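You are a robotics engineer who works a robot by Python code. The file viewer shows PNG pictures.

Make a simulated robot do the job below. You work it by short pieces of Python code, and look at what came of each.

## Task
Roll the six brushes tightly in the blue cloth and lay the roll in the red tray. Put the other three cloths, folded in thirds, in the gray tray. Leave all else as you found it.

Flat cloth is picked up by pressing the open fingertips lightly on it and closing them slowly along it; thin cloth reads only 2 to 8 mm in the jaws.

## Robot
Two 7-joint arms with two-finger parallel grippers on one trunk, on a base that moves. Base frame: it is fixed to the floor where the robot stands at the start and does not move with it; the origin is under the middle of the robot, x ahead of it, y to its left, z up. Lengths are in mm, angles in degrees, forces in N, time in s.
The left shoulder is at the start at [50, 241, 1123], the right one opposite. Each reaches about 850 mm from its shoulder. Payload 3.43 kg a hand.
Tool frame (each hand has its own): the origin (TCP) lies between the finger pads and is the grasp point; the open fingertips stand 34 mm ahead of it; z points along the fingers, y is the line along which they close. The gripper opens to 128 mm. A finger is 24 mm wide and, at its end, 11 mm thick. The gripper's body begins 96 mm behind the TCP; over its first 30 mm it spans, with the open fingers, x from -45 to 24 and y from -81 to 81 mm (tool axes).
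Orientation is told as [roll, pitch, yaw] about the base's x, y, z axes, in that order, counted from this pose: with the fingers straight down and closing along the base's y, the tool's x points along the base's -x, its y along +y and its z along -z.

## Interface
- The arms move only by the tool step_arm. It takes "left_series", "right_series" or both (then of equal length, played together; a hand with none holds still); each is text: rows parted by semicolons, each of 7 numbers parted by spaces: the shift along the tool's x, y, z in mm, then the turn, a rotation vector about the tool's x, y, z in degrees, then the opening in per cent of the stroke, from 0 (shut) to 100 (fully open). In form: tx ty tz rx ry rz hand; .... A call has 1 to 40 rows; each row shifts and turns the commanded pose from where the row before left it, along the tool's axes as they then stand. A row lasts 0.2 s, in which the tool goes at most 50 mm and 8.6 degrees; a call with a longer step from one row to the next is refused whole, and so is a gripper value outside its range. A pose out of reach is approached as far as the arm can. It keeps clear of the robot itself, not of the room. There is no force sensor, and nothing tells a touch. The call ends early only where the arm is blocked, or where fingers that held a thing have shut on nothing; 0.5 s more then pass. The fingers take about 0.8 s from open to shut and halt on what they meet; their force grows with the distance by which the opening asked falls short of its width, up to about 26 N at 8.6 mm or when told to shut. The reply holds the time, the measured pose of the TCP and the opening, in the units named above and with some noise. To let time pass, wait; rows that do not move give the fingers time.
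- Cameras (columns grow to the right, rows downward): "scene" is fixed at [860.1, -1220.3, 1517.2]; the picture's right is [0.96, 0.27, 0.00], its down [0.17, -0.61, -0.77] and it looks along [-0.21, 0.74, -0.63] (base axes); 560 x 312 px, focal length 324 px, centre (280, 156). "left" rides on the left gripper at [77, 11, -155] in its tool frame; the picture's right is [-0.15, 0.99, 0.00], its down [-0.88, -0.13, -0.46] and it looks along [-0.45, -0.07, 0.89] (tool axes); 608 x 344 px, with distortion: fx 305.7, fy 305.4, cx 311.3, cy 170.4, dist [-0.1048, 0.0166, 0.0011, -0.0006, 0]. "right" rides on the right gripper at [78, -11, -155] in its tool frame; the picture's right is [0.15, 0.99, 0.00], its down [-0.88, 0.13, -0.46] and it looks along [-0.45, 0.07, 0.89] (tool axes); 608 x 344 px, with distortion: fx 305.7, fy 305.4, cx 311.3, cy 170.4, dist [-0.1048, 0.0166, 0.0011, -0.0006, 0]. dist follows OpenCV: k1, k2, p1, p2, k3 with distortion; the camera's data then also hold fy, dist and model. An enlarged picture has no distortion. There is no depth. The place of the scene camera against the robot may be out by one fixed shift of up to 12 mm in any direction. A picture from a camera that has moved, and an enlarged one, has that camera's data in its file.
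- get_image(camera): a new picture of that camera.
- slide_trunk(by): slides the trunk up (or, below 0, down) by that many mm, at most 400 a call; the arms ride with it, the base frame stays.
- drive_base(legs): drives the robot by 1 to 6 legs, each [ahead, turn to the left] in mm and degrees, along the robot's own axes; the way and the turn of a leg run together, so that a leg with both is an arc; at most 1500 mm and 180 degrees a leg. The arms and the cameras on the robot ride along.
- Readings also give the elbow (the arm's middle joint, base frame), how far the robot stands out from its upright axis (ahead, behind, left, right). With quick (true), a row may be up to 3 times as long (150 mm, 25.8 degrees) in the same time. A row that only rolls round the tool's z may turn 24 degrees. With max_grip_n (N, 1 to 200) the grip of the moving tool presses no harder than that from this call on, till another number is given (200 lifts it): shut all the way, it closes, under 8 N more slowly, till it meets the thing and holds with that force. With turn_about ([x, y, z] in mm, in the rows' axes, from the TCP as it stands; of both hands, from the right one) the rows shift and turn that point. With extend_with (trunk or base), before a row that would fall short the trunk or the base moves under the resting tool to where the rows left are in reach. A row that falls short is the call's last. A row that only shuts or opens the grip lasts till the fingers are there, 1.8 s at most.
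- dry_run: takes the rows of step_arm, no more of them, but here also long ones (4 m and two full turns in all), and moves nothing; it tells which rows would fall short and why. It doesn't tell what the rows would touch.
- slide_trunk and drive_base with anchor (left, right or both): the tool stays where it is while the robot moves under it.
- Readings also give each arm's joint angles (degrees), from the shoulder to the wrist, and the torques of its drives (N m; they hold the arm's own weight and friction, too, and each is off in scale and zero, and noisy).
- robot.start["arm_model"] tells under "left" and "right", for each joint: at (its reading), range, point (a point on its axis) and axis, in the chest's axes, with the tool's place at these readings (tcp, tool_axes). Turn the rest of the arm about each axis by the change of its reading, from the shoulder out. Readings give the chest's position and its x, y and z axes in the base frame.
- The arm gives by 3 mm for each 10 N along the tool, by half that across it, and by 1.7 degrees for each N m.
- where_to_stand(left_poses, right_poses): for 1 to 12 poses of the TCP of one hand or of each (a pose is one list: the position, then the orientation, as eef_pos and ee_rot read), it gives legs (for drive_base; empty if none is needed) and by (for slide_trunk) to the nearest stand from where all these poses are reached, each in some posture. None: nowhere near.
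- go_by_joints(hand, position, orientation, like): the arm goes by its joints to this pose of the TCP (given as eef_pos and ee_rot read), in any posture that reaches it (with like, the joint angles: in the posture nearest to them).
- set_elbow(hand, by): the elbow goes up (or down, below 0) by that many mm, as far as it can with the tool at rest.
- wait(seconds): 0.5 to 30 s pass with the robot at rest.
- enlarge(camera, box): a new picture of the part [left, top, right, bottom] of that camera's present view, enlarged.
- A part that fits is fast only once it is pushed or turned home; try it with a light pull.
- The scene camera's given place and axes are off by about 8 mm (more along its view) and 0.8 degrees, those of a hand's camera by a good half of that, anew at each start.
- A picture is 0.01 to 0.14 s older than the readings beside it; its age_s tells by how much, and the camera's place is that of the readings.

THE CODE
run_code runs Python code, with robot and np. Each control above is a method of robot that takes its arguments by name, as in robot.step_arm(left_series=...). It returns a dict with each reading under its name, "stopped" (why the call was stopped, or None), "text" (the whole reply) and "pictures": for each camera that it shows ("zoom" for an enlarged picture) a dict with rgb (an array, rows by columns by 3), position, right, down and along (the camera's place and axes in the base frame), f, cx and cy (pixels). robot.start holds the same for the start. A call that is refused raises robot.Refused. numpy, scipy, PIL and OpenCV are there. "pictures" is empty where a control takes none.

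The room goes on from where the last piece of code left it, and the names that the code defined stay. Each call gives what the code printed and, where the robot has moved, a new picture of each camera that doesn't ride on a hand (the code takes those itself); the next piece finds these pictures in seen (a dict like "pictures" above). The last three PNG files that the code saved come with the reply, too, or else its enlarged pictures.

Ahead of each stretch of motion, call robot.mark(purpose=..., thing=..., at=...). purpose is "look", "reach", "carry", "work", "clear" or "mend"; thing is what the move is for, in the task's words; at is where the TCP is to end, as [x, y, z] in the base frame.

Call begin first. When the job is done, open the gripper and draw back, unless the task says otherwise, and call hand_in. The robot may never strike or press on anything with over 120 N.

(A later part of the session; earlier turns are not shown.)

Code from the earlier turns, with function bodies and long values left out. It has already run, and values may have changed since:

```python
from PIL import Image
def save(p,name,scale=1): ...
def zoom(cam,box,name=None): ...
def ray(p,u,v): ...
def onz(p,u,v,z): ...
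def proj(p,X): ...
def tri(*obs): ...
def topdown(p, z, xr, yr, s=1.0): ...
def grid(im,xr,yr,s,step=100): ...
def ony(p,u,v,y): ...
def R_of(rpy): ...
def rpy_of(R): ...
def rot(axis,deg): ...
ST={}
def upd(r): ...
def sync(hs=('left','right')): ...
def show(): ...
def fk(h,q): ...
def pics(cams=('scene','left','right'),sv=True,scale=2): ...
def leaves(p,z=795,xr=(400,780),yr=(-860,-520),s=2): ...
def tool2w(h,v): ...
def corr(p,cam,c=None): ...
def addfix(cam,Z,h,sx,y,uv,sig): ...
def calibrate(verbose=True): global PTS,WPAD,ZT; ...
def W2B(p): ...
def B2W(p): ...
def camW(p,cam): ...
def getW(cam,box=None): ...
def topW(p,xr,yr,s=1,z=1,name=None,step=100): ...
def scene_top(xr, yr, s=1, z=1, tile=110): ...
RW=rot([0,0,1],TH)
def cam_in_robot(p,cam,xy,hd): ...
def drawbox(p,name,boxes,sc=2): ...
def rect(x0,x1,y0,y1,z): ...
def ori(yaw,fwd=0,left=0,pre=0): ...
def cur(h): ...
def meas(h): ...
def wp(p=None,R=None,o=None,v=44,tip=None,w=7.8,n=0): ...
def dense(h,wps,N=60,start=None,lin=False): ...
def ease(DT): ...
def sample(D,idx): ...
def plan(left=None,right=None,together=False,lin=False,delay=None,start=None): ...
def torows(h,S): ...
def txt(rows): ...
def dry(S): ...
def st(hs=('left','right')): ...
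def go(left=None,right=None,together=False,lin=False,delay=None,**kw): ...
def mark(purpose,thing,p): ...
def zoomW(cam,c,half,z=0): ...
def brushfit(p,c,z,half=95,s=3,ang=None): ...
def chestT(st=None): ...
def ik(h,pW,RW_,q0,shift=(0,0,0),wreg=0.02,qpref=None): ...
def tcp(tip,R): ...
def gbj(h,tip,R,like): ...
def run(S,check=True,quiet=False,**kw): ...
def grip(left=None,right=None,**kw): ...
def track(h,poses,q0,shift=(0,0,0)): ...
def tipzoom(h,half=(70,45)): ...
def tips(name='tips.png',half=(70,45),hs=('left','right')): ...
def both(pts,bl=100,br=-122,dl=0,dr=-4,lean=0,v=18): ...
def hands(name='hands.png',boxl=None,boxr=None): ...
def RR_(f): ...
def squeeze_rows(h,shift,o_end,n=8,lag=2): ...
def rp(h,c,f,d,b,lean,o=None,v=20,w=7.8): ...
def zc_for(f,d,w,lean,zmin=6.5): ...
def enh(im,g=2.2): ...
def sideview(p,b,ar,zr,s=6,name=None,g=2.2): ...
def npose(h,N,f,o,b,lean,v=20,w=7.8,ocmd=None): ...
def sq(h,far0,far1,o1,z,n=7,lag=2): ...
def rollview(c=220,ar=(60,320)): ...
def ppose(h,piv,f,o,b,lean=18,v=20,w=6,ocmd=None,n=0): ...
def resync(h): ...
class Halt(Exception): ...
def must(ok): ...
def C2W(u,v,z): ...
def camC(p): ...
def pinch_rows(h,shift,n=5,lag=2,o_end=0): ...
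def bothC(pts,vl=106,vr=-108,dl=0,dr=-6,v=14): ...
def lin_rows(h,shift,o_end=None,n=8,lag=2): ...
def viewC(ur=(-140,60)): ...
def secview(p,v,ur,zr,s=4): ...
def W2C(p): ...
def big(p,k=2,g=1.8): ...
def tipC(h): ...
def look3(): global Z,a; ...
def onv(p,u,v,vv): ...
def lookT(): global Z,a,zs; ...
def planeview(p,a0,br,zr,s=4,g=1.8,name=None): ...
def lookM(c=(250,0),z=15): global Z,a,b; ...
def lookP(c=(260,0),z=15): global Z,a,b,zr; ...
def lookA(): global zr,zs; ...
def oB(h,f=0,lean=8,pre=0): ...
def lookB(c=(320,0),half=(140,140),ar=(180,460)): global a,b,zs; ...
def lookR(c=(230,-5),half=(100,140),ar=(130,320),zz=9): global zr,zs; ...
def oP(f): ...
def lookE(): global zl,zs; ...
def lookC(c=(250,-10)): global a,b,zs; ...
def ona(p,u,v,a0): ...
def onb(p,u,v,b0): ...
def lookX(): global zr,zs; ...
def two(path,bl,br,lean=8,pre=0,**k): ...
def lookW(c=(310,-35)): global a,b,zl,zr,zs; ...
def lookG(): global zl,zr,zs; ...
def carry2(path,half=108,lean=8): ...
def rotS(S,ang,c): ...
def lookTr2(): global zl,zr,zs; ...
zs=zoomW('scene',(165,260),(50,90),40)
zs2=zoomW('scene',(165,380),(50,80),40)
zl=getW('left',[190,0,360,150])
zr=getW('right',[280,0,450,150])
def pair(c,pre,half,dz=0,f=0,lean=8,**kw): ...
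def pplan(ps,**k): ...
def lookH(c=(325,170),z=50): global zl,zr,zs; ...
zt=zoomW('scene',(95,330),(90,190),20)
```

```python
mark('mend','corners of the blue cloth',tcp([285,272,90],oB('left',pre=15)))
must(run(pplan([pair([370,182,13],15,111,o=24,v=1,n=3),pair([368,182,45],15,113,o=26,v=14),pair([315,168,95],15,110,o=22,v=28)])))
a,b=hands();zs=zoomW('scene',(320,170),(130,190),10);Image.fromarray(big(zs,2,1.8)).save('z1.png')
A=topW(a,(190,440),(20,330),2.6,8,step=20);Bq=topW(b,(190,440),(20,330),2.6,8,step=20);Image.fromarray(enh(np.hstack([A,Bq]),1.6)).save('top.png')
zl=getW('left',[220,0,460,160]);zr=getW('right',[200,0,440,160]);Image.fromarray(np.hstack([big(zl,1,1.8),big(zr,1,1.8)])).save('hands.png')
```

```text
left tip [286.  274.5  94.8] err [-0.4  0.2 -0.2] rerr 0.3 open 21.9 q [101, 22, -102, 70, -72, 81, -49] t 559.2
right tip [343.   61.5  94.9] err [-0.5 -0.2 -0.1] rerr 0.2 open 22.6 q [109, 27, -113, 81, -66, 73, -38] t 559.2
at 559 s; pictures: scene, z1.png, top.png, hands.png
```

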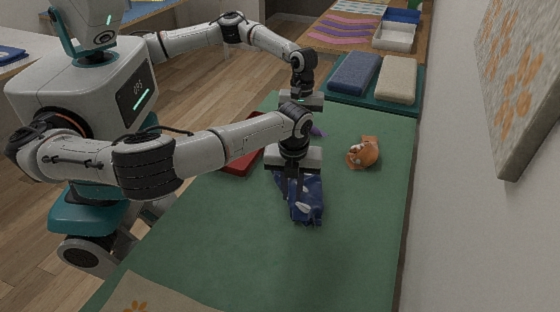

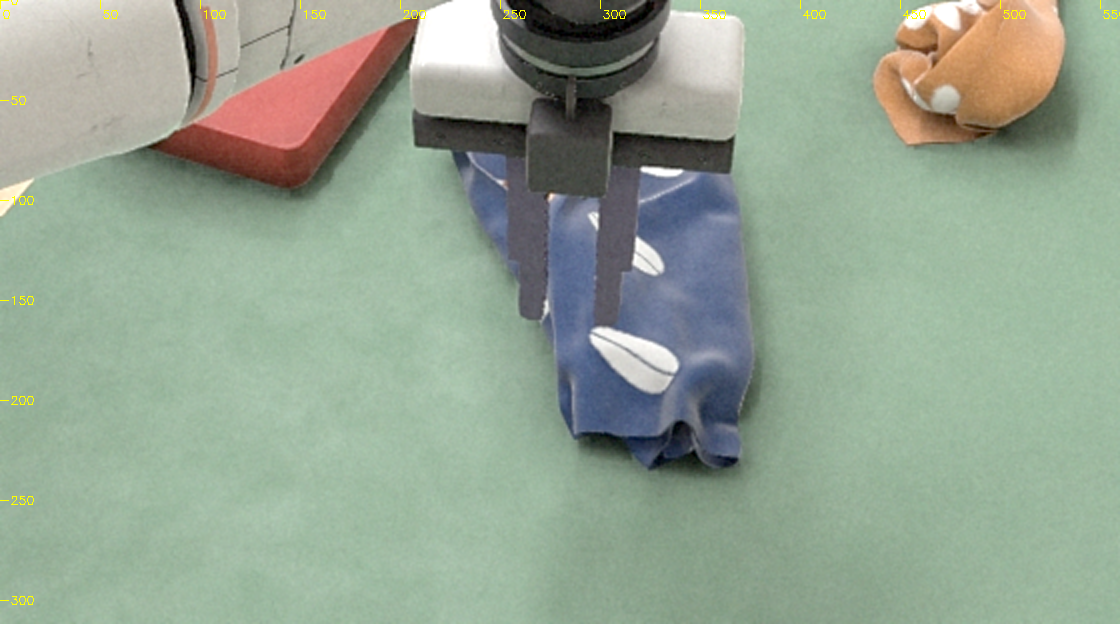

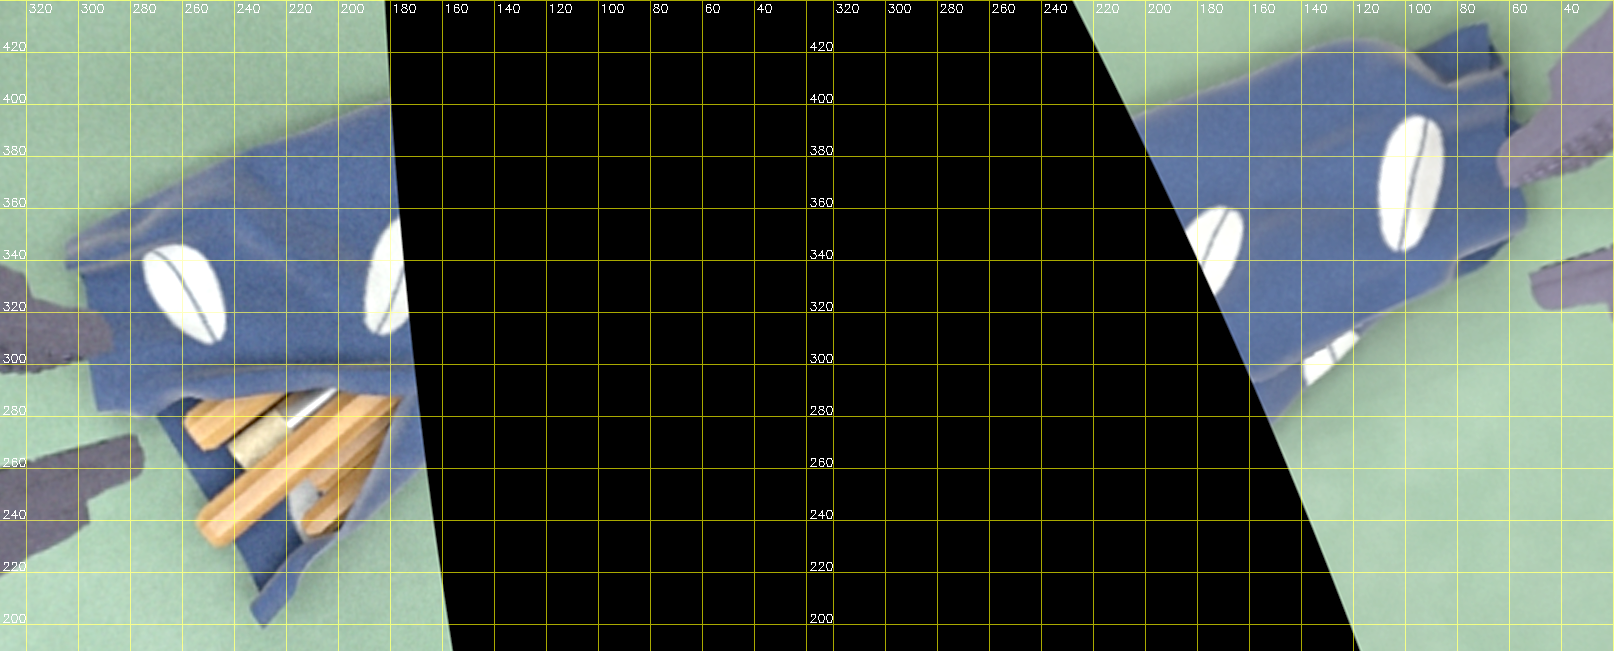

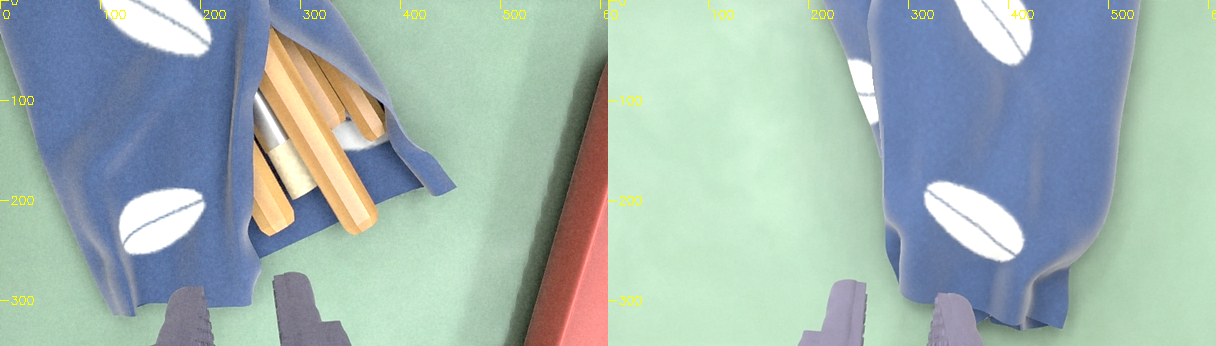

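```python
RL=oB('left',pre=5);RR=oB('right',pre=20)
pl=np.array([290,281,4.4]);pr=np.array([350,72,4.4])
mark('mend','corners of the blue cloth',tcp(pl,RL))
must(run(plan(left=[wp(tip=pl+[0,1,32],R=RL,o=26,v=25),wp(tip=pl,R=RL,v=8)],right=[wp(tip=pr+[0,-1,32],R=RR,o=26,v=25),wp(tip=pr,R=RR,v=8)],together=True)))
Z0=tips('z1.png',half=(110,70))
must(run({'left':pinch_rows('left',[6,0.5,0]),'right':pinch_rows('right',[6,2,0])},check=False))
Z=tips(half=(110,70))
```

```text
left tip [289.1 281.5   5. ] err [-1.   0.4  0.6] rerr 0.3 open 25.9 q [92, 21, -104, 66, -76, 74, -61] t 561.3
right tip [349.8  72.6   7. ] err [-0.3  0.6  2.6] rerr 0.2 open 26.2 q [99, 24, -115, 76, -71, 66, -44] t 561.3
left tip [294.8 282.1   5. ] err [-1.2  0.5  0.6] rerr 0.2 open 7.5 q [91, 20, -103, 64, -76, 75, -63] t 563.4
right tip [355.3  74.7   7. ] err [-0.7  0.7  2.6] rerr 0.2 open 7.5 q [98, 23, -114, 73, -70, 66, -46] t 563.4
at 563 s; pictures: scene, z1.png, tips.png
```

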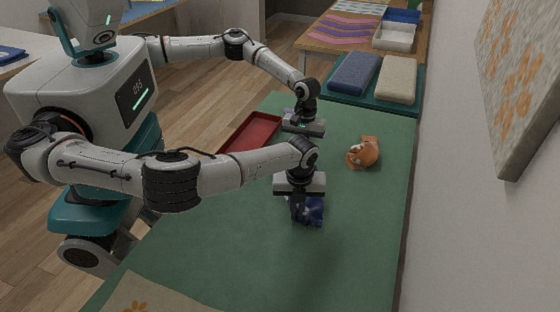

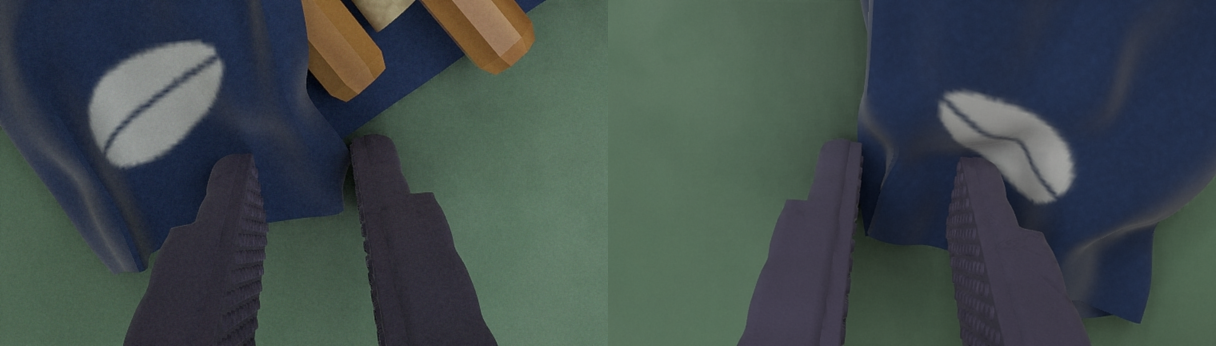

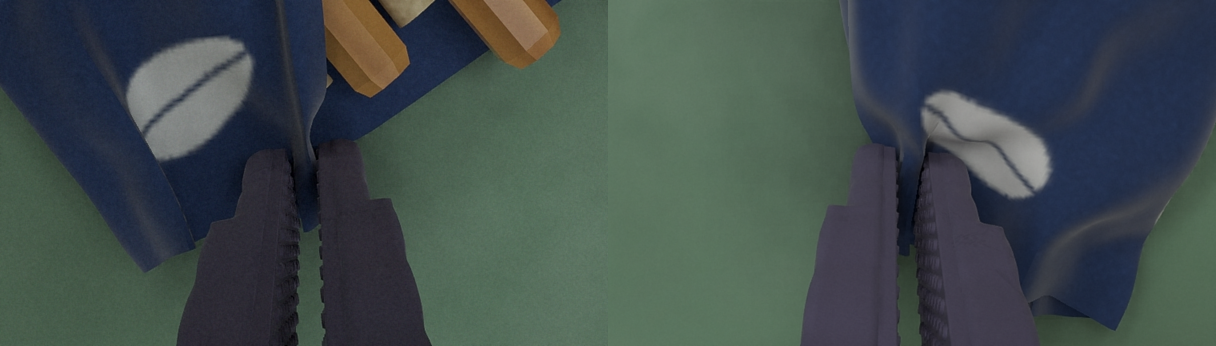

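```python
mark('mend','open the blue cloth',tcp([335,280,150],oB('left',pre=20)))
must(run(pplan([pair([326,178,40],16.5,108,v=12),pair([352,182,100],19,108,v=20),pair([372,180,155],22,108,f=6,v=20)])))
a,b=hands();zs=zoomW('scene',(320,170),(130,190),50);Image.fromarray(big(zs,2,1.8)).save('z1.png')
zl=getW('left',[240,0,520,170]);zr=getW('right',[120,0,400,170]);Image.fromarray(np.hstack([big(zl,1,1.8),big(zr,1,1.8)])).save('hands.png')
```

```text
left tip [331.8 280.7 154.9] err [ 0.3  0.5 -0.1] rerr 0.2 open 7.4 q [105, 18, -99, 63, -74, 83, -44] t 566.0
right tip [412.4  80.4 155.4] err [-0.   0.6  0.4] rerr 0.2 open 7.0 q [109, 21, -109, 61, -66, 80, -56] t 566.0
at 566 s; pictures: scene, z1.png, hands.png
```

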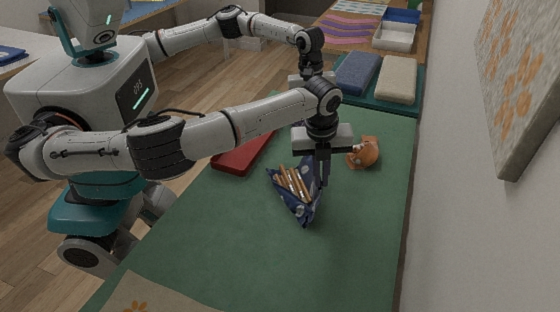

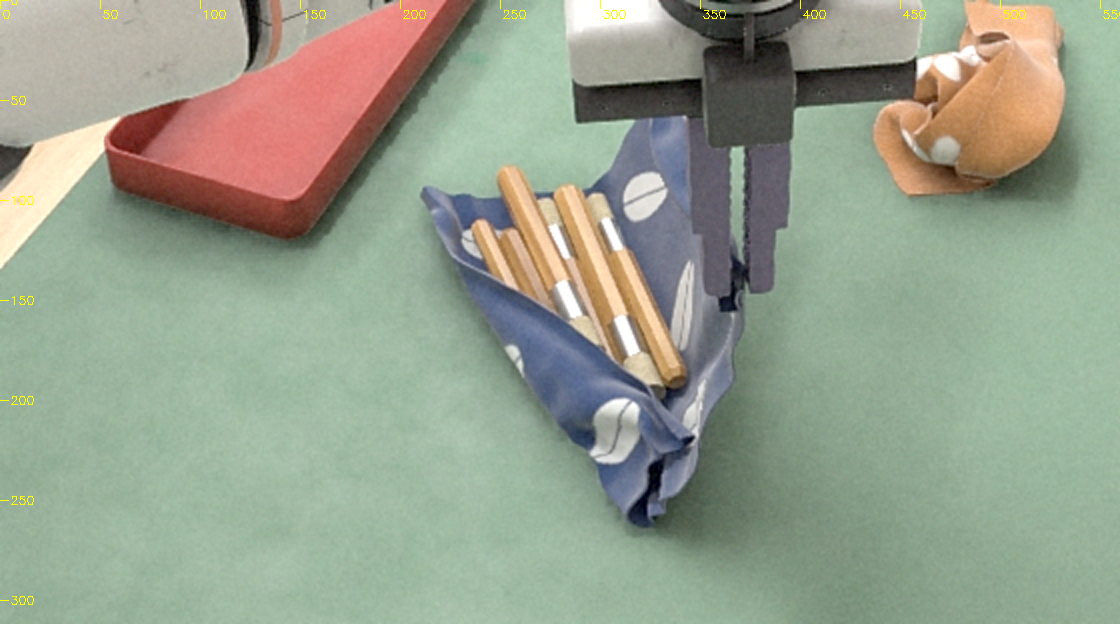

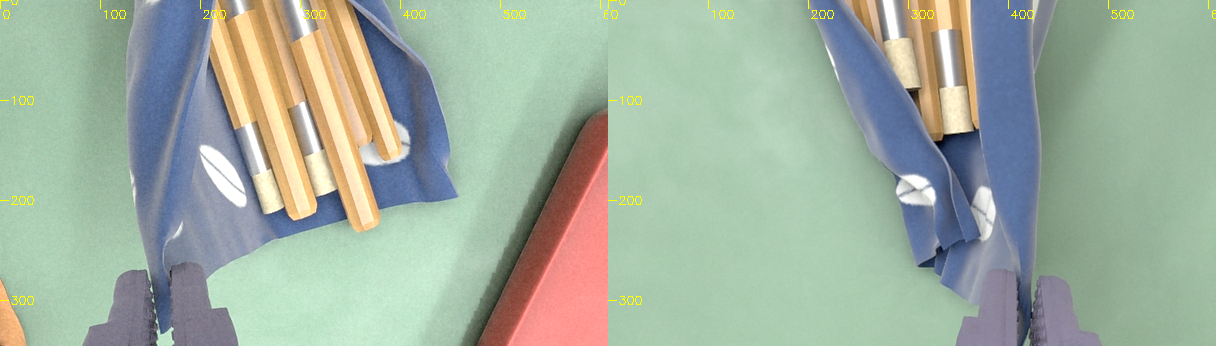

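```python
must(run(pplan([pair([376,178,205],22,108,f=8,v=12),pair([378,174,268],20,108,f=8,v=12)])))
a,b=hands();zs=zoomW('scene',(300,170),(130,190),70);Image.fromarray(big(zs,2,1.8)).save('z1.png')
zl=getW('left',[240,0,520,170]);zr=getW('right',[120,0,400,170]);Image.fromarray(np.hstack([big(zl,1,1.8),big(zr,1,1.8)])).save('hands.png')
```

```text
left tip [340.9 275.5 267.5] err [-0.1  0.1 -0.5] rerr 0.2 open 7.4 q [114, 11, -96, 48, -70, 93, -52] t 568.8
right tip [415.3  72.6 268.3] err [0.4 0.1 0.3] rerr 0.1 open 2.6 q [119, 18, -106, 53, -62, 90, -57] t 568.8
at 570 s; pictures: scene, z1.png, hands.png
```

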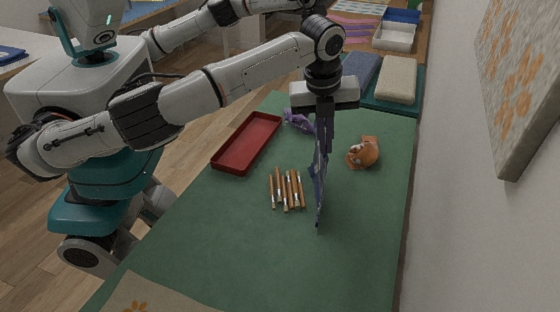

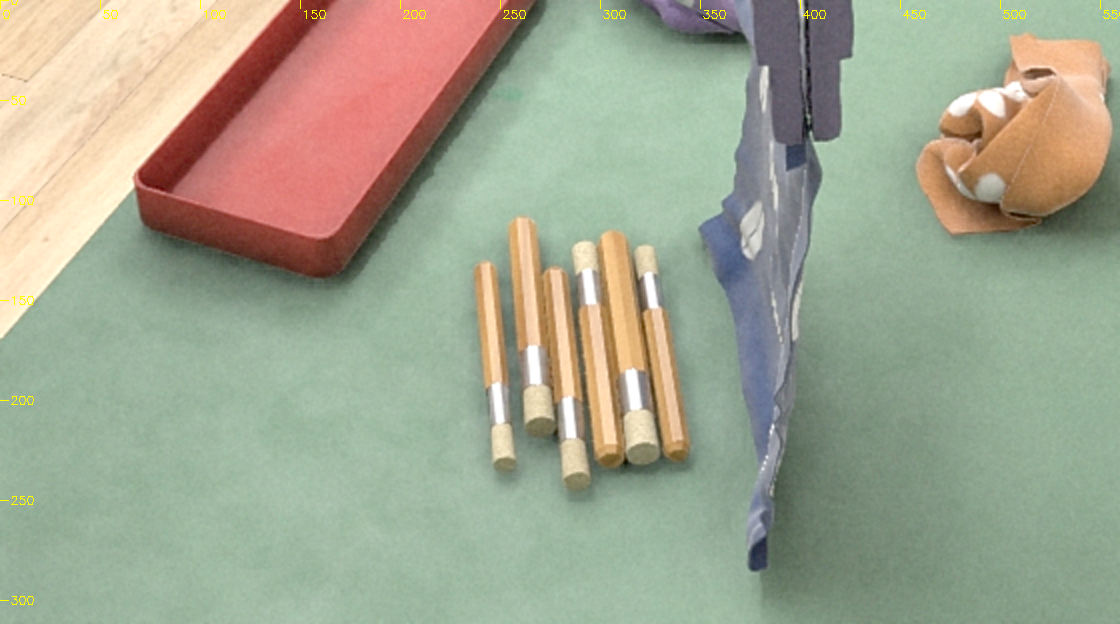

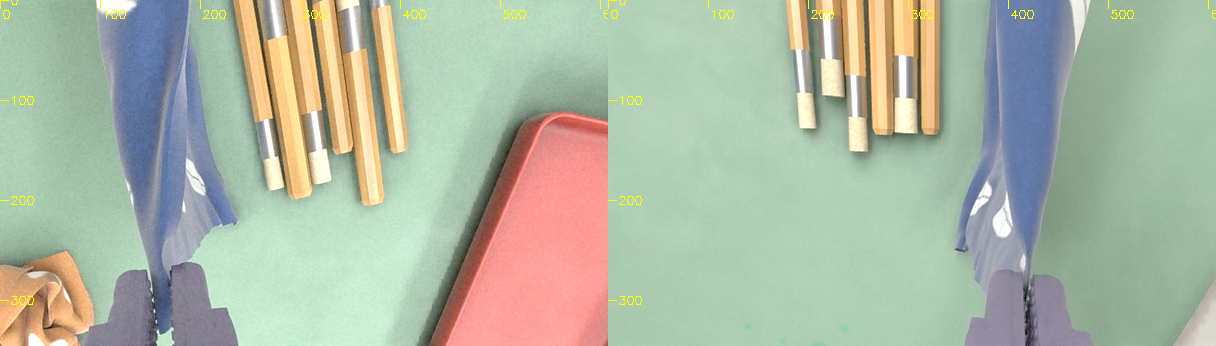

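```python
zs=zoomW('scene',(295,150),(100,120),9)
A=topW(zs,(190,400),(40,270),3,9,step=10);Bq=topW(a,(190,400),(40,270),3,9,step=10);Image.fromarray(enh(np.hstack([A,Bq]),1.3)).save('top.png')
zt=zoomW('scene',(95,330),(90,190),20);Image.fromarray(enh(topW(zt,(0,200),(140,520),2.6,36,step=20),1.4)).save('z1.png')
Image.fromarray(enh(topW(b,(190,400),(40,270),3,9,step=10),1.4)).save('z2.png')
```

```text
at 571 s; pictures: top.png, z1.png, z2.png
```

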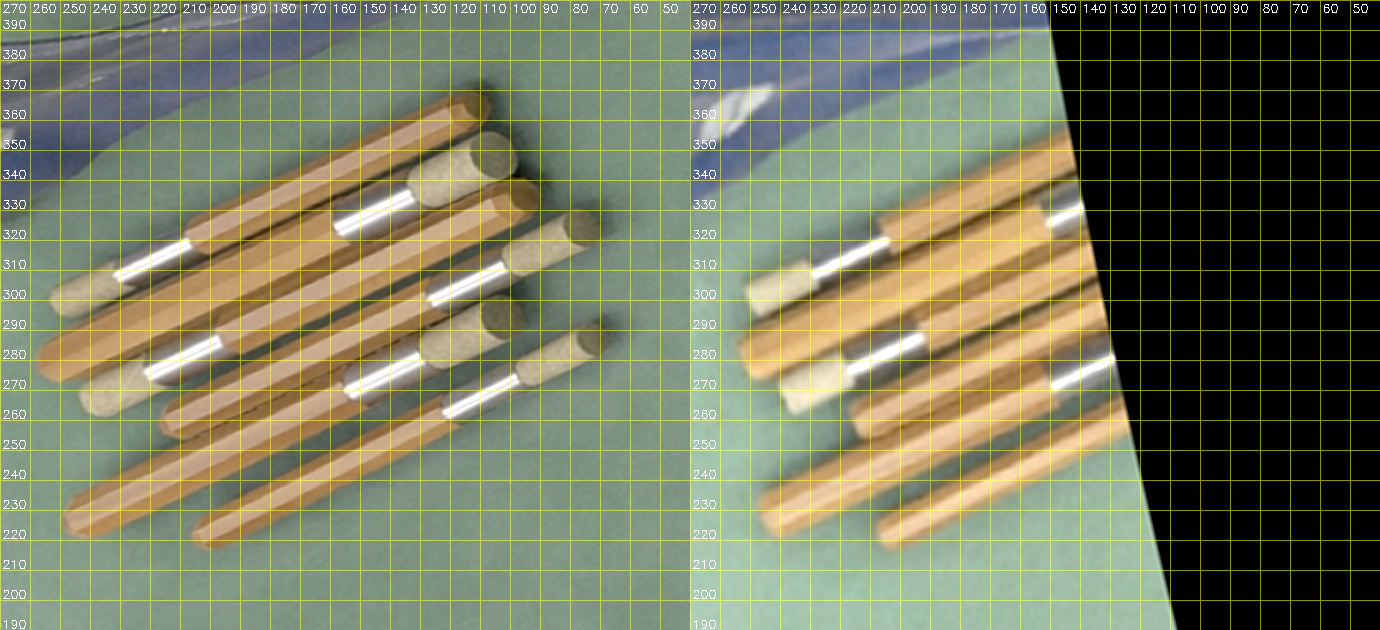

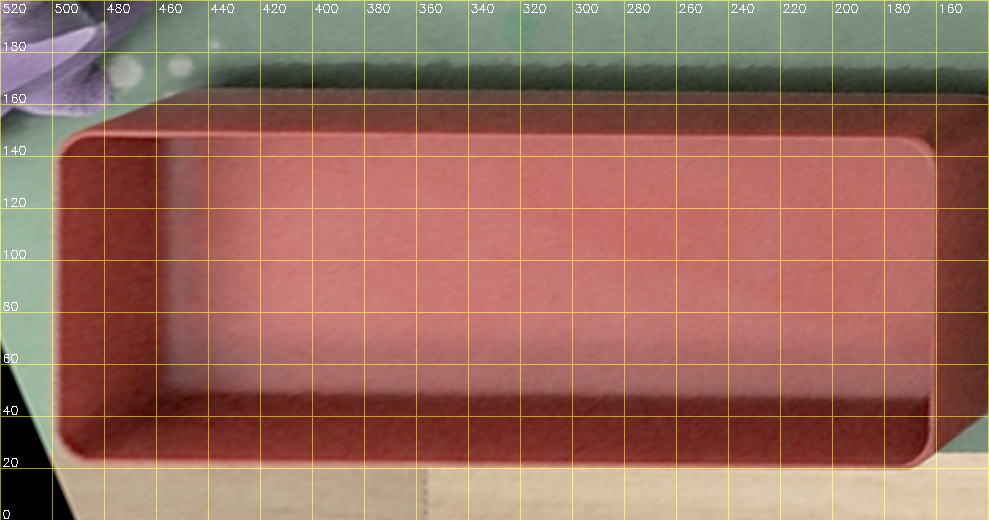

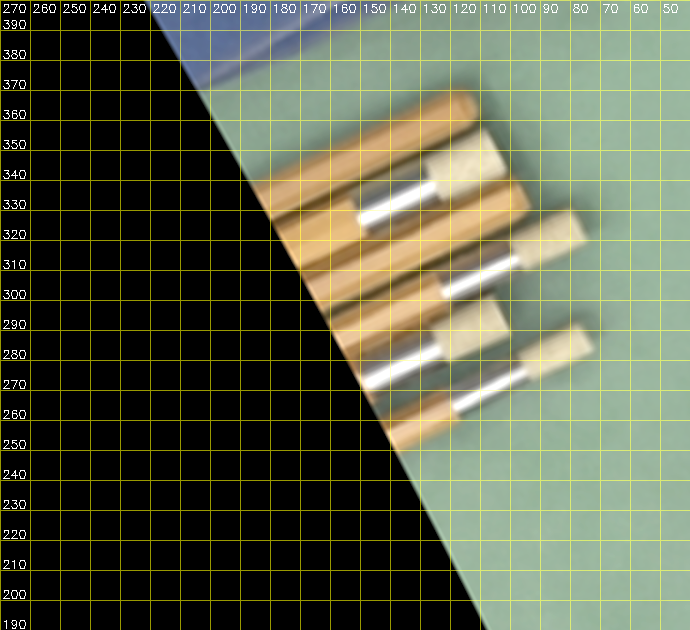

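```python
print(RW, W2B([0,0,0]))
print({k:v for k,v in ST.items() if k not in ('arm_model',)})
```

```text
[[ 0.99376792  0.11146893  0.        ]
 [-0.11146893  0.99376792  0.        ]
 [ 0.          0.          1.        ]] [ 405.79830085 -663.22593937  797.        ]
{'stopped': None, 'time': 568.8, 'left_eef_pos': [769.7, -423.9, 1097.8], 'left_ee_rot': [-7.9, 8.0, 102.6], 'left_opening': 7.4, 'left_joint angles': [114.1, 11.2, -96.2, 48.4, -69.7, 93.4, -51.8], 'left_joint torques': [15.71, 0.23, 6.77, -2.34, -0.01, -0.21, -0.11], 'left_elbow': [461.0, -296.0, 1248.0], 'right_eef_pos': [823.2, -643.1, 1098.6], 'right_ee_rot': [8.0, 8.0, -75.2], 'right_opening': 2.6, 'right_joint angles': [118.7, 18.0, -106.4, 52.7, -61.8, 90.1, -57.3], 'right_joint torques': [15.85, 0.09, 5.05, -3.36, 0.25, -0.14, -0.18], 'right_elbow': [586.0, -884.0, 1263.0], 'trunk travel left (down, up)': [-295.0, 106.0], 'robot x, y, heading': [201.5, -650.2, 13.6], 'stands out': [660.0, 280.0, 350.0, 390.0], 'chest position': [203.7, -647.3, 1123.9], 'chest axes': [[0.9724, 0.2335, -0.0001], [-0.2335, 0.9724, 0.0], [0.0001, 0.0, 1.0]], 'cut short': 'leg 3', "left joints allow a turn about the tool's z of": [120.0, -230.0], "right joints allow a turn about the tool's z of": [240.0, -110.0], 'stopped in row 11 (left hand)': 'the held thing left the tool; the commanded pose is now the measured one', 'stopped in row 1 (left hand)': 'the held thing left the tool; the commanded pose is now the measured one', 'stopped in row 9 (left hand)': 'the held thing left the tool; the commanded pose is now the measured one', 'stopped in row 4 (left hand)': 'the held thing left the tool; the commanded pose is now the measured one', 'stopped in row 6 (left hand)': 'the held thing left the tool; the commanded pose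 is now the measured one'}
at 571 s; pictures: none, as the robot has not moved
```

```python
s=getW('scene');Image.fromarray(big(s,2,1.3)).save('z1.png')
zs=zoomW('scene',(300,0),(330,600),10);
Image.fromarray(enh(topW(s,(-20,660),(-760,760),0.9,0,step=100),1.3)).save('top.png')
a,b=hands()
st()
```

```text
left tip [340.9 275.5 267.5] err [-0.1  0.1 -0.5] rerr 0.2 open 7.4 q [114, 11, -96, 48, -70, 93, -52] t 568.8
right tip [415.3  72.6 268.3] err [0.4 0.1 0.3] rerr 0.1 open 2.6 q [119, 18, -106, 53, -62, 90, -57] t 568.8
at 571 s; pictures: z1.png, top.png, hands.png
```

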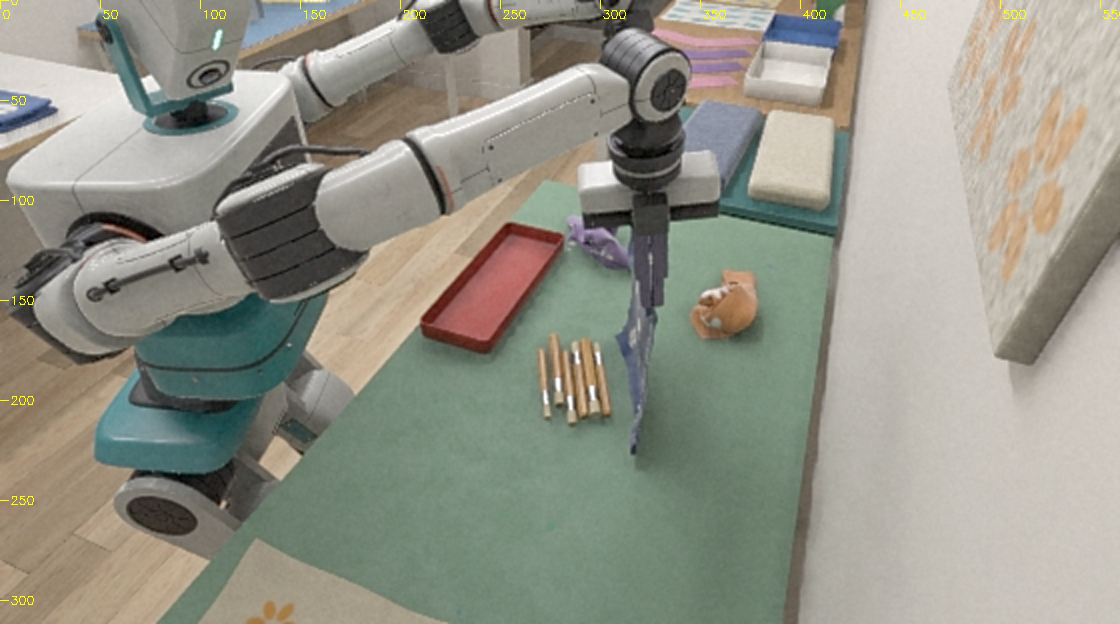

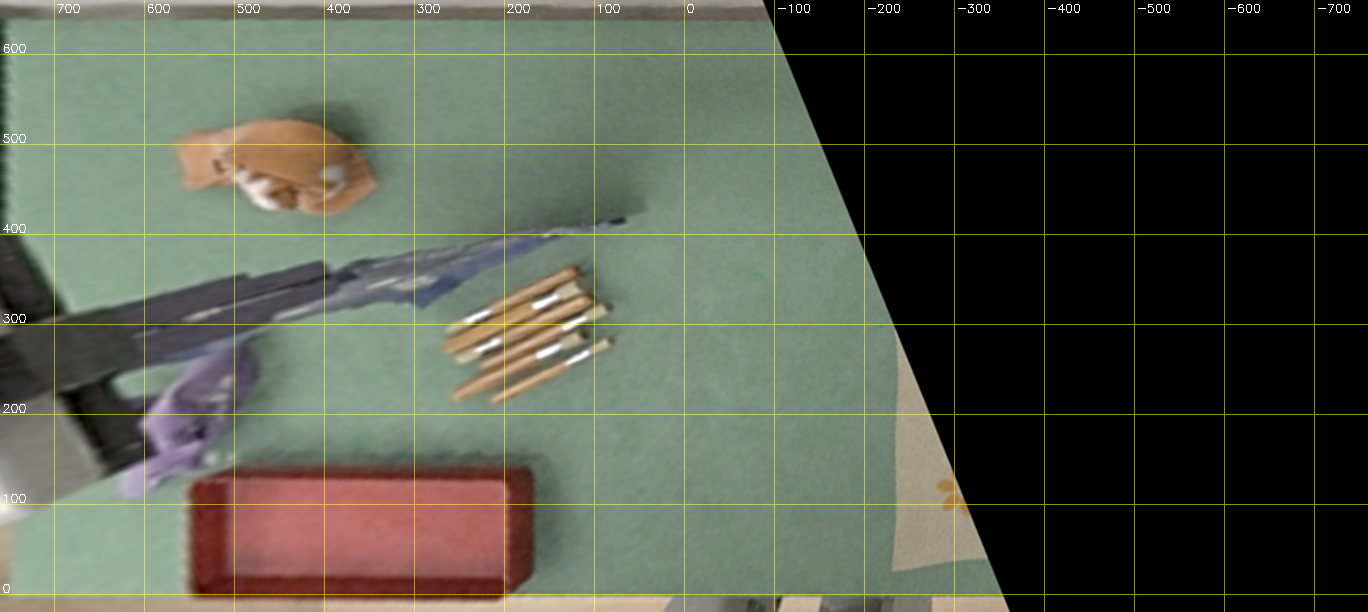

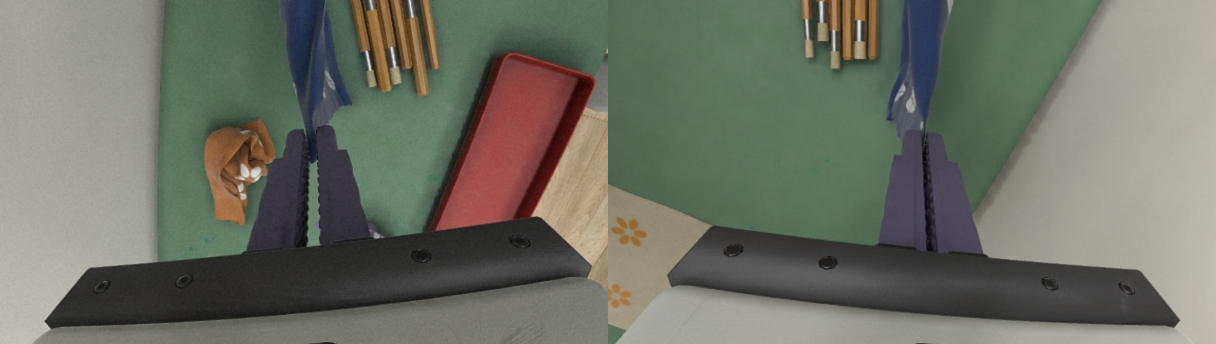

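```python
mark('mend','blue cloth',[405,-36,325])
c0=(cur('left')[0]+cur('left')[1][:,2]*34+cur('right')[0]+cur('right')[1][:,2]*34)/2
must(run(pplan([pair([c0[0],c0[1],292],20,108,f=8)])))
r=upd(robot.drive_base(legs=[[0,-20]]));print(r['stopped'],ST['robot x, y, heading'],B2W([*ST['robot x, y, heading'][:2],797]));sync();st()
P=[pair([250,-62,295],0,108,f=4),pair([100,-75,290],0,108,f=0,v=36),pair([128,-75,256],0,108,f=-4,v=22),pair([250,-75,146],0,108,f=-8,v=32),pair([355,-75,52],0,108,f=-8,v=32),pair([405,-75,6],0,108,f=-4,v=22)]
S=pplan(P);print(len(S['left']),dry(S))
s=getW('scene');Image.fromarray(big(s,2,1.3)).save('z1.png');a,b=hands()
```

```text
left tip [341.1 275.6 291.5] err [ 0.1  0.2 -0.5] rerr 0.2 open 7.4 q [116, 9, -96, 43, -69, 96, -54] t 571.2
right tip [414.7  72.1 291.3] err [-0.1 -0.4 -0.7] rerr 0.1 open 2.6 q [120, 16, -106, 49, -61, 93, -59] t 571.2
None [205.1, -643.8, -6.6] [-201.61292153   -3.06674994    0.        ]
left tip [405.1  73.4 292. ] err [0. 0. 0.] rerr 0.0 open 7.5 q [116, 9, -96, 43, -69, 96, -54] t 573.0
right tip [ 404.4 -143.3  291.5] err [0. 0. 0.] rerr 0.0 open 2.4 q [120, 16, -106, 48, -61, 93, -59] t 573.0
24 every row is in reach
at 574 s; pictures: scene, z1.png, hands.png
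```

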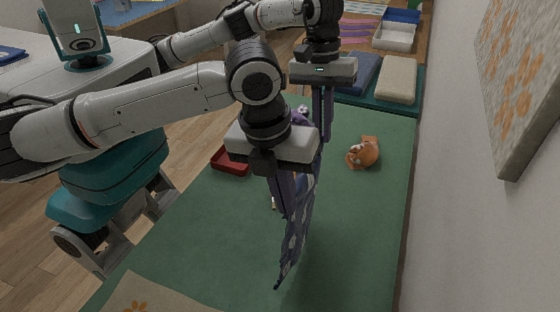

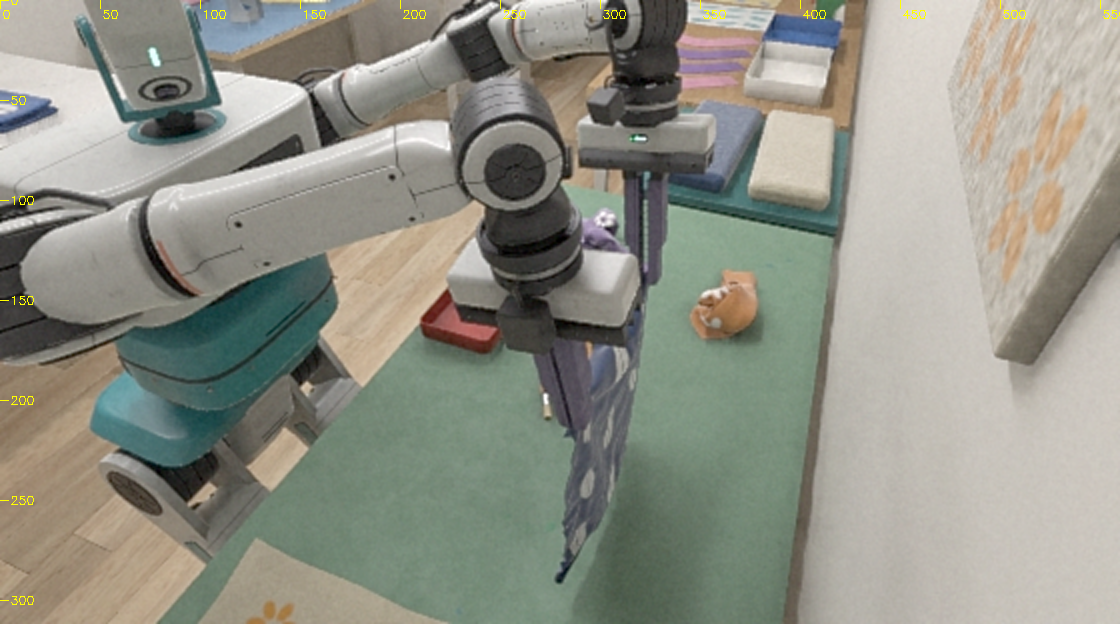

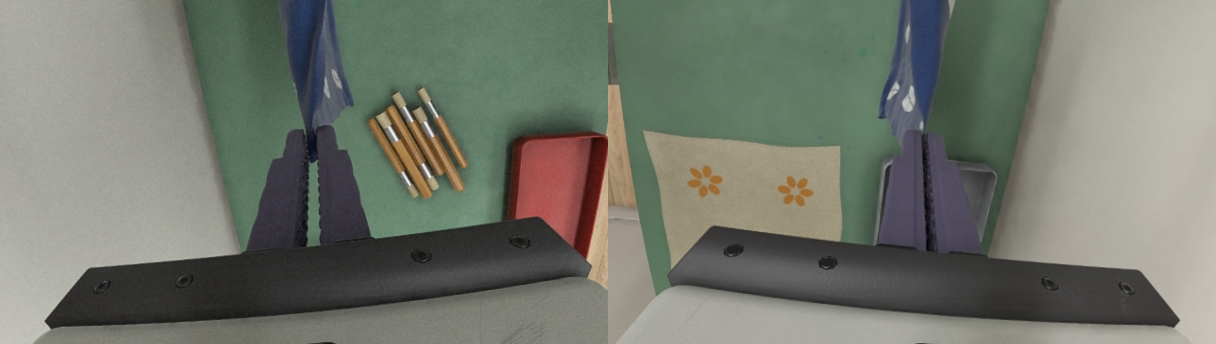

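```python
mark('mend','blue cloth',[405,-75,40])
must(run(pplan(P[:2]),quiet=True))
s=getW('scene');Image.fromarray(big(s,2,1.3)).save('z2.png')
must(run(pplan(P[2:])))
lookB(c=(270,-75),half=(170,150),ar=(100,440))
def lookC(c=(270,-75),ar=(100,440),br=(-230,80),z=3,half=(170,160)):
    global zs,a,b
    a,b=hands()
    zs=zoomW('scene',c,half,z);Image.fromarray(big(zs,2,1.8)).save('z1.png')
    A=topW(a,ar,br,1.6,z,step=20);Bq=topW(b,ar,br,1.6,z,step=20);C_=topW(zs,ar,br,1.6,z,step=20);Image.fromarray(enh(np.hstack([A,Bq,C_]),1.6)).save('top.png')
lookC()
```

```text
left tip [405.4  33.1   6.7] err [ 0.4 -0.   0.7] rerr 0.2 open 7.5 q [88, -3, -102, 27, -72, 82, -61] t 581.5
right tip [ 404.8 -182.6    9.9] err [-0.1  0.4  3.9] rerr 0.1 open 3.0 q [93, 17, -112, 44, -63, 78, -67] t 581.5
at 581 s; pictures: scene, hands.png, z1.png, top.png
```

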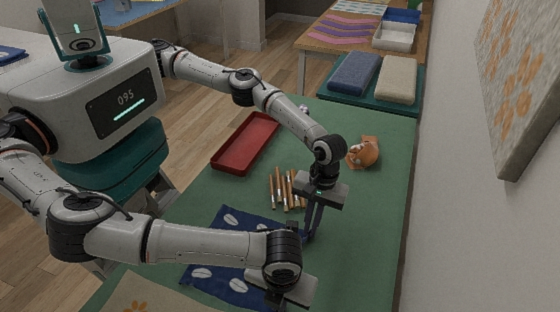

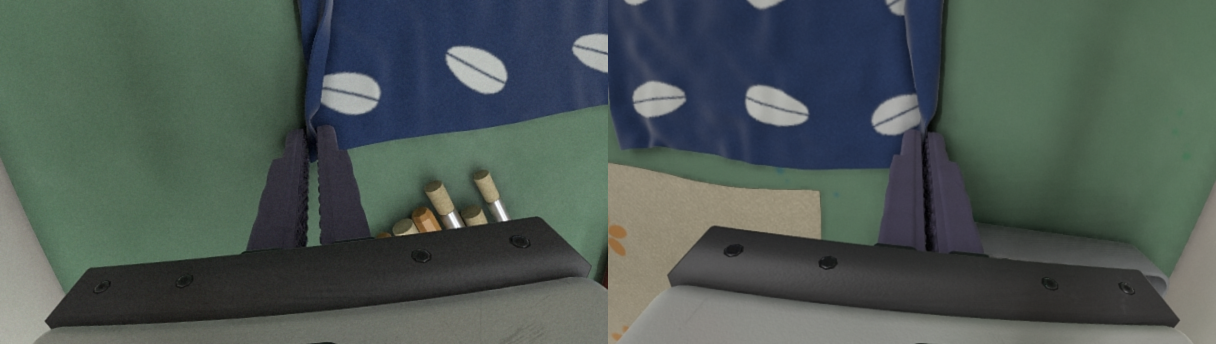

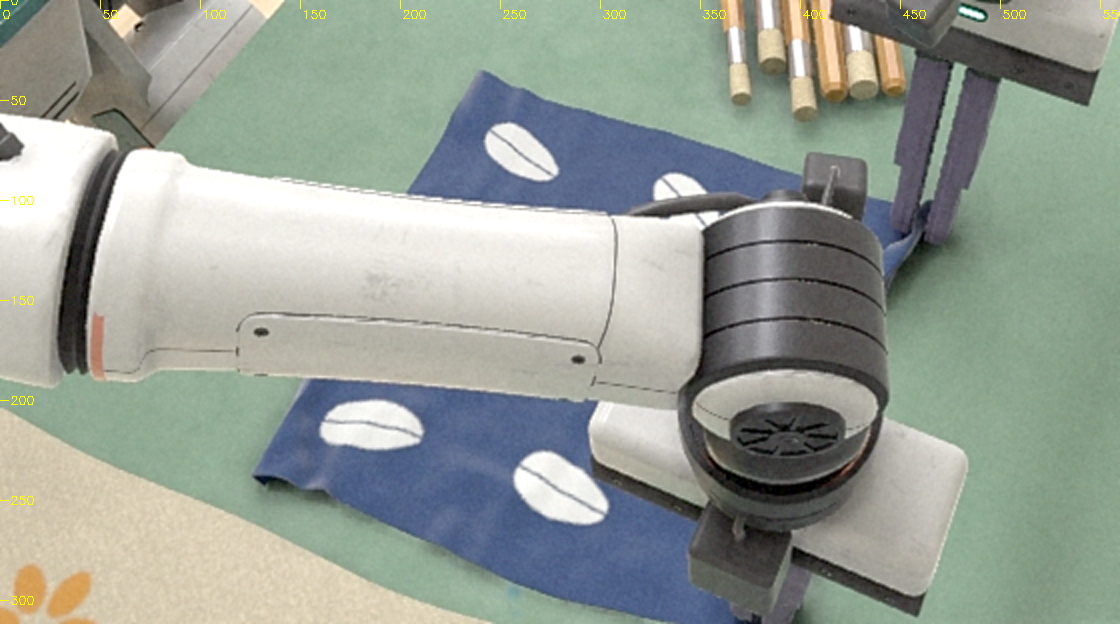

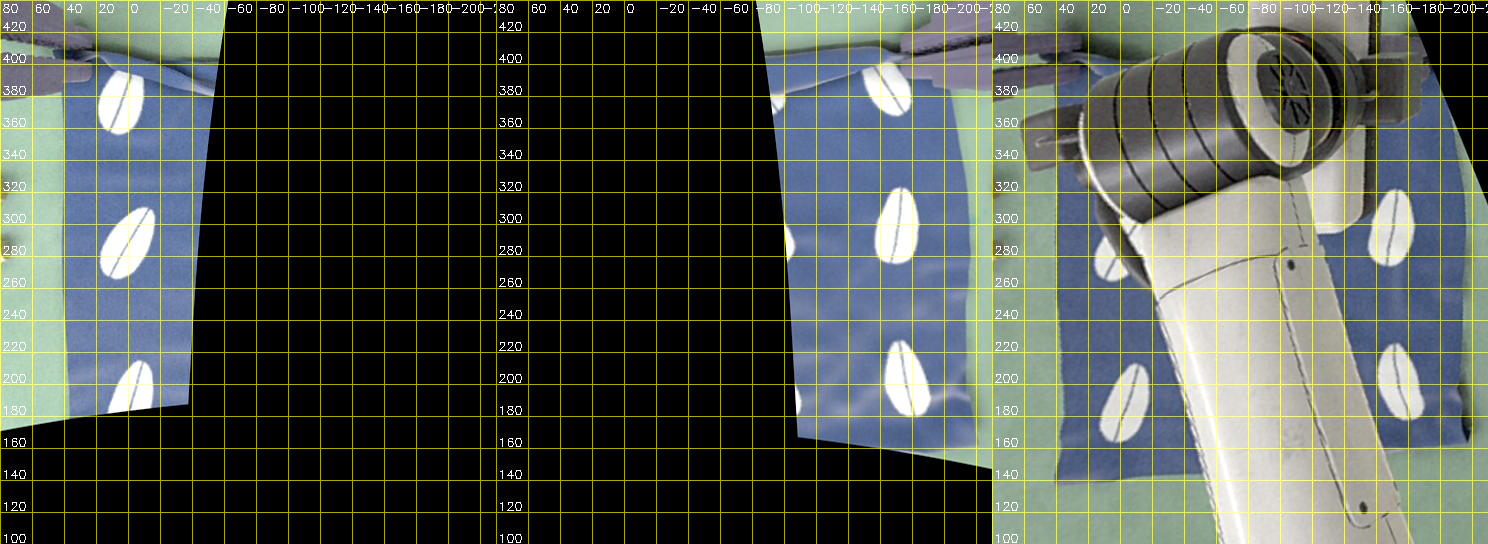

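```python
mark('mend','blue cloth',[417,33,42])
must(go(left=[wp(tip=[417,35,9],R=oB('left',f=1),v=8)],right=[wp(tip=[405,-184,11],R=oB('right',f=-4),v=8)],together=True))
zl=getW('left',[200,0,480,190]);zr=getW('right',[140,0,420,190]);Image.fromarray(np.hstack([big(zl,1,1.8),big(zr,1,1.8)])).save('z2.png')
zr2=getW('right',[0,60,200,200]);Image.fromarray(big(zr2,2,1.8)).save('z3.png')
zs=zoomW('scene',(160,-150),(70,80),3);Image.fromarray(big(zs,2,1.8)).save('z1.png')
```

```text
left tip [417.3  35.6   9.2] err [0.2 0.7 0.1] rerr 0.3 open 7.5 q [89, 3, -103, 39, -74, 76, -56] t 582.3
right tip [ 405.1 -183.4   12. ] err [0.1 0.6 1. ] rerr 0.1 open 2.6 q [93, 18, -112, 45, -63, 78, -67] t 582.3
at 582 s; pictures: scene, z2.png, z3.png, z1.png
```

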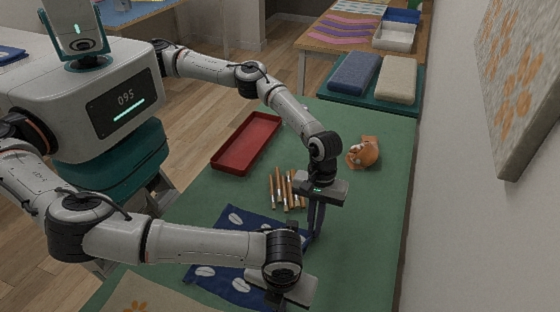

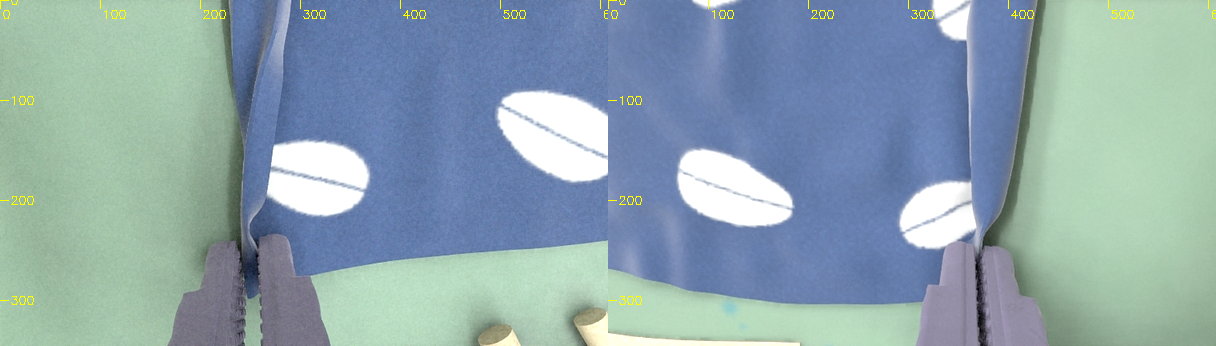

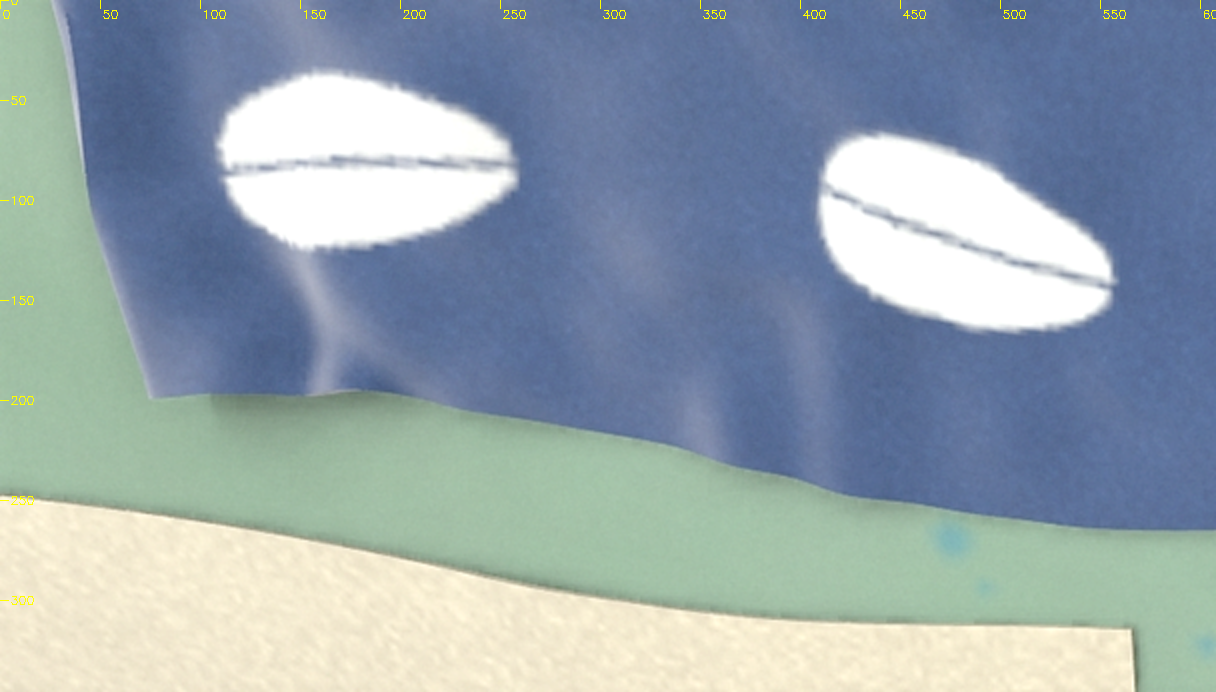

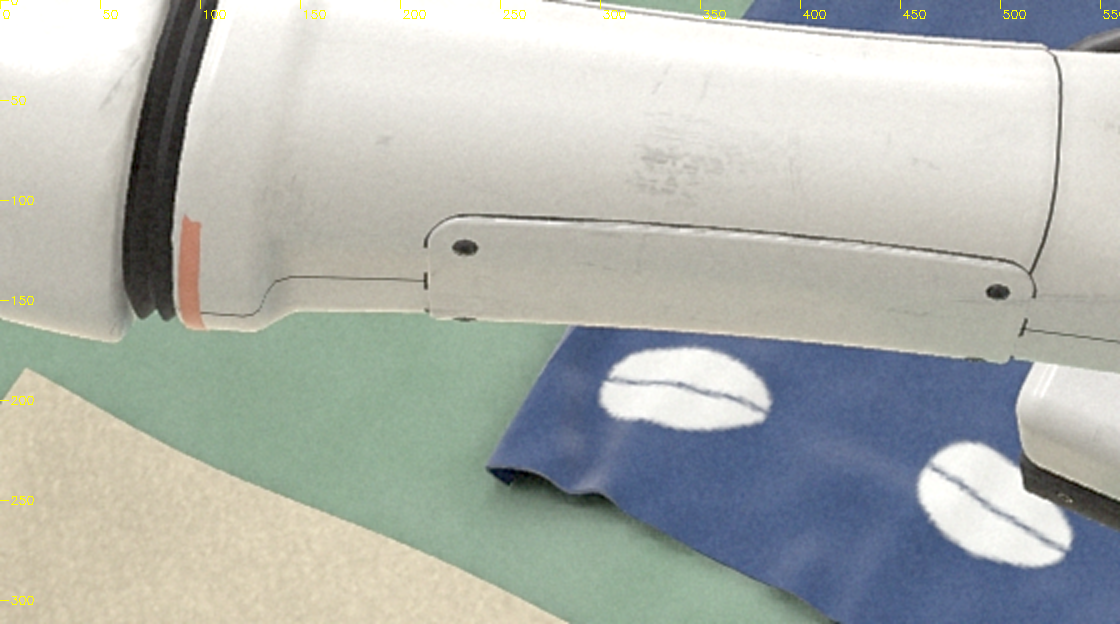

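```python
mark('clear','blue cloth',[430,35,110])
must(grip(left=17,right=14,quiet=True))
L=[wp(tip=[426,35,8],R=oB('left',f=4),v=10),wp(tip=[440,35,9],R=oB('left',f=10),v=10),wp(tip=[440,45,40],R=oB('left',f=12),v=25),wp(tip=[400,80,95],R=oB('left',f=5,lean=4,pre=10),o=40)]
Rr=[wp(tip=[416,-184,8],R=oB('right',f=-1),v=10),wp(tip=[432,-184,9],R=oB('right',f=4),v=10),wp(tip=[432,-186,40],R=oB('right',f=6),v=25),wp(tip=[380,-195,100],R=oB('right',f=0))]
must(go(left=L,right=Rr,together=True))
lookC()
```

```text
left tip [400.7  80.5  94.7] err [ 0.5  0.6 -0.3] rerr 0.4 open 40.3 q [102, 14, -106, 62, -75, 78, -35] t 585.1
right tip [ 379.8 -195.3  100.1] err [-0.3 -0.4  0.1] rerr 0.3 open 13.4 q [106, 29, -113, 66, -64, 78, -58] t 585.1
at 585 s; pictures: scene, hands.png, z1.png, top.png
```

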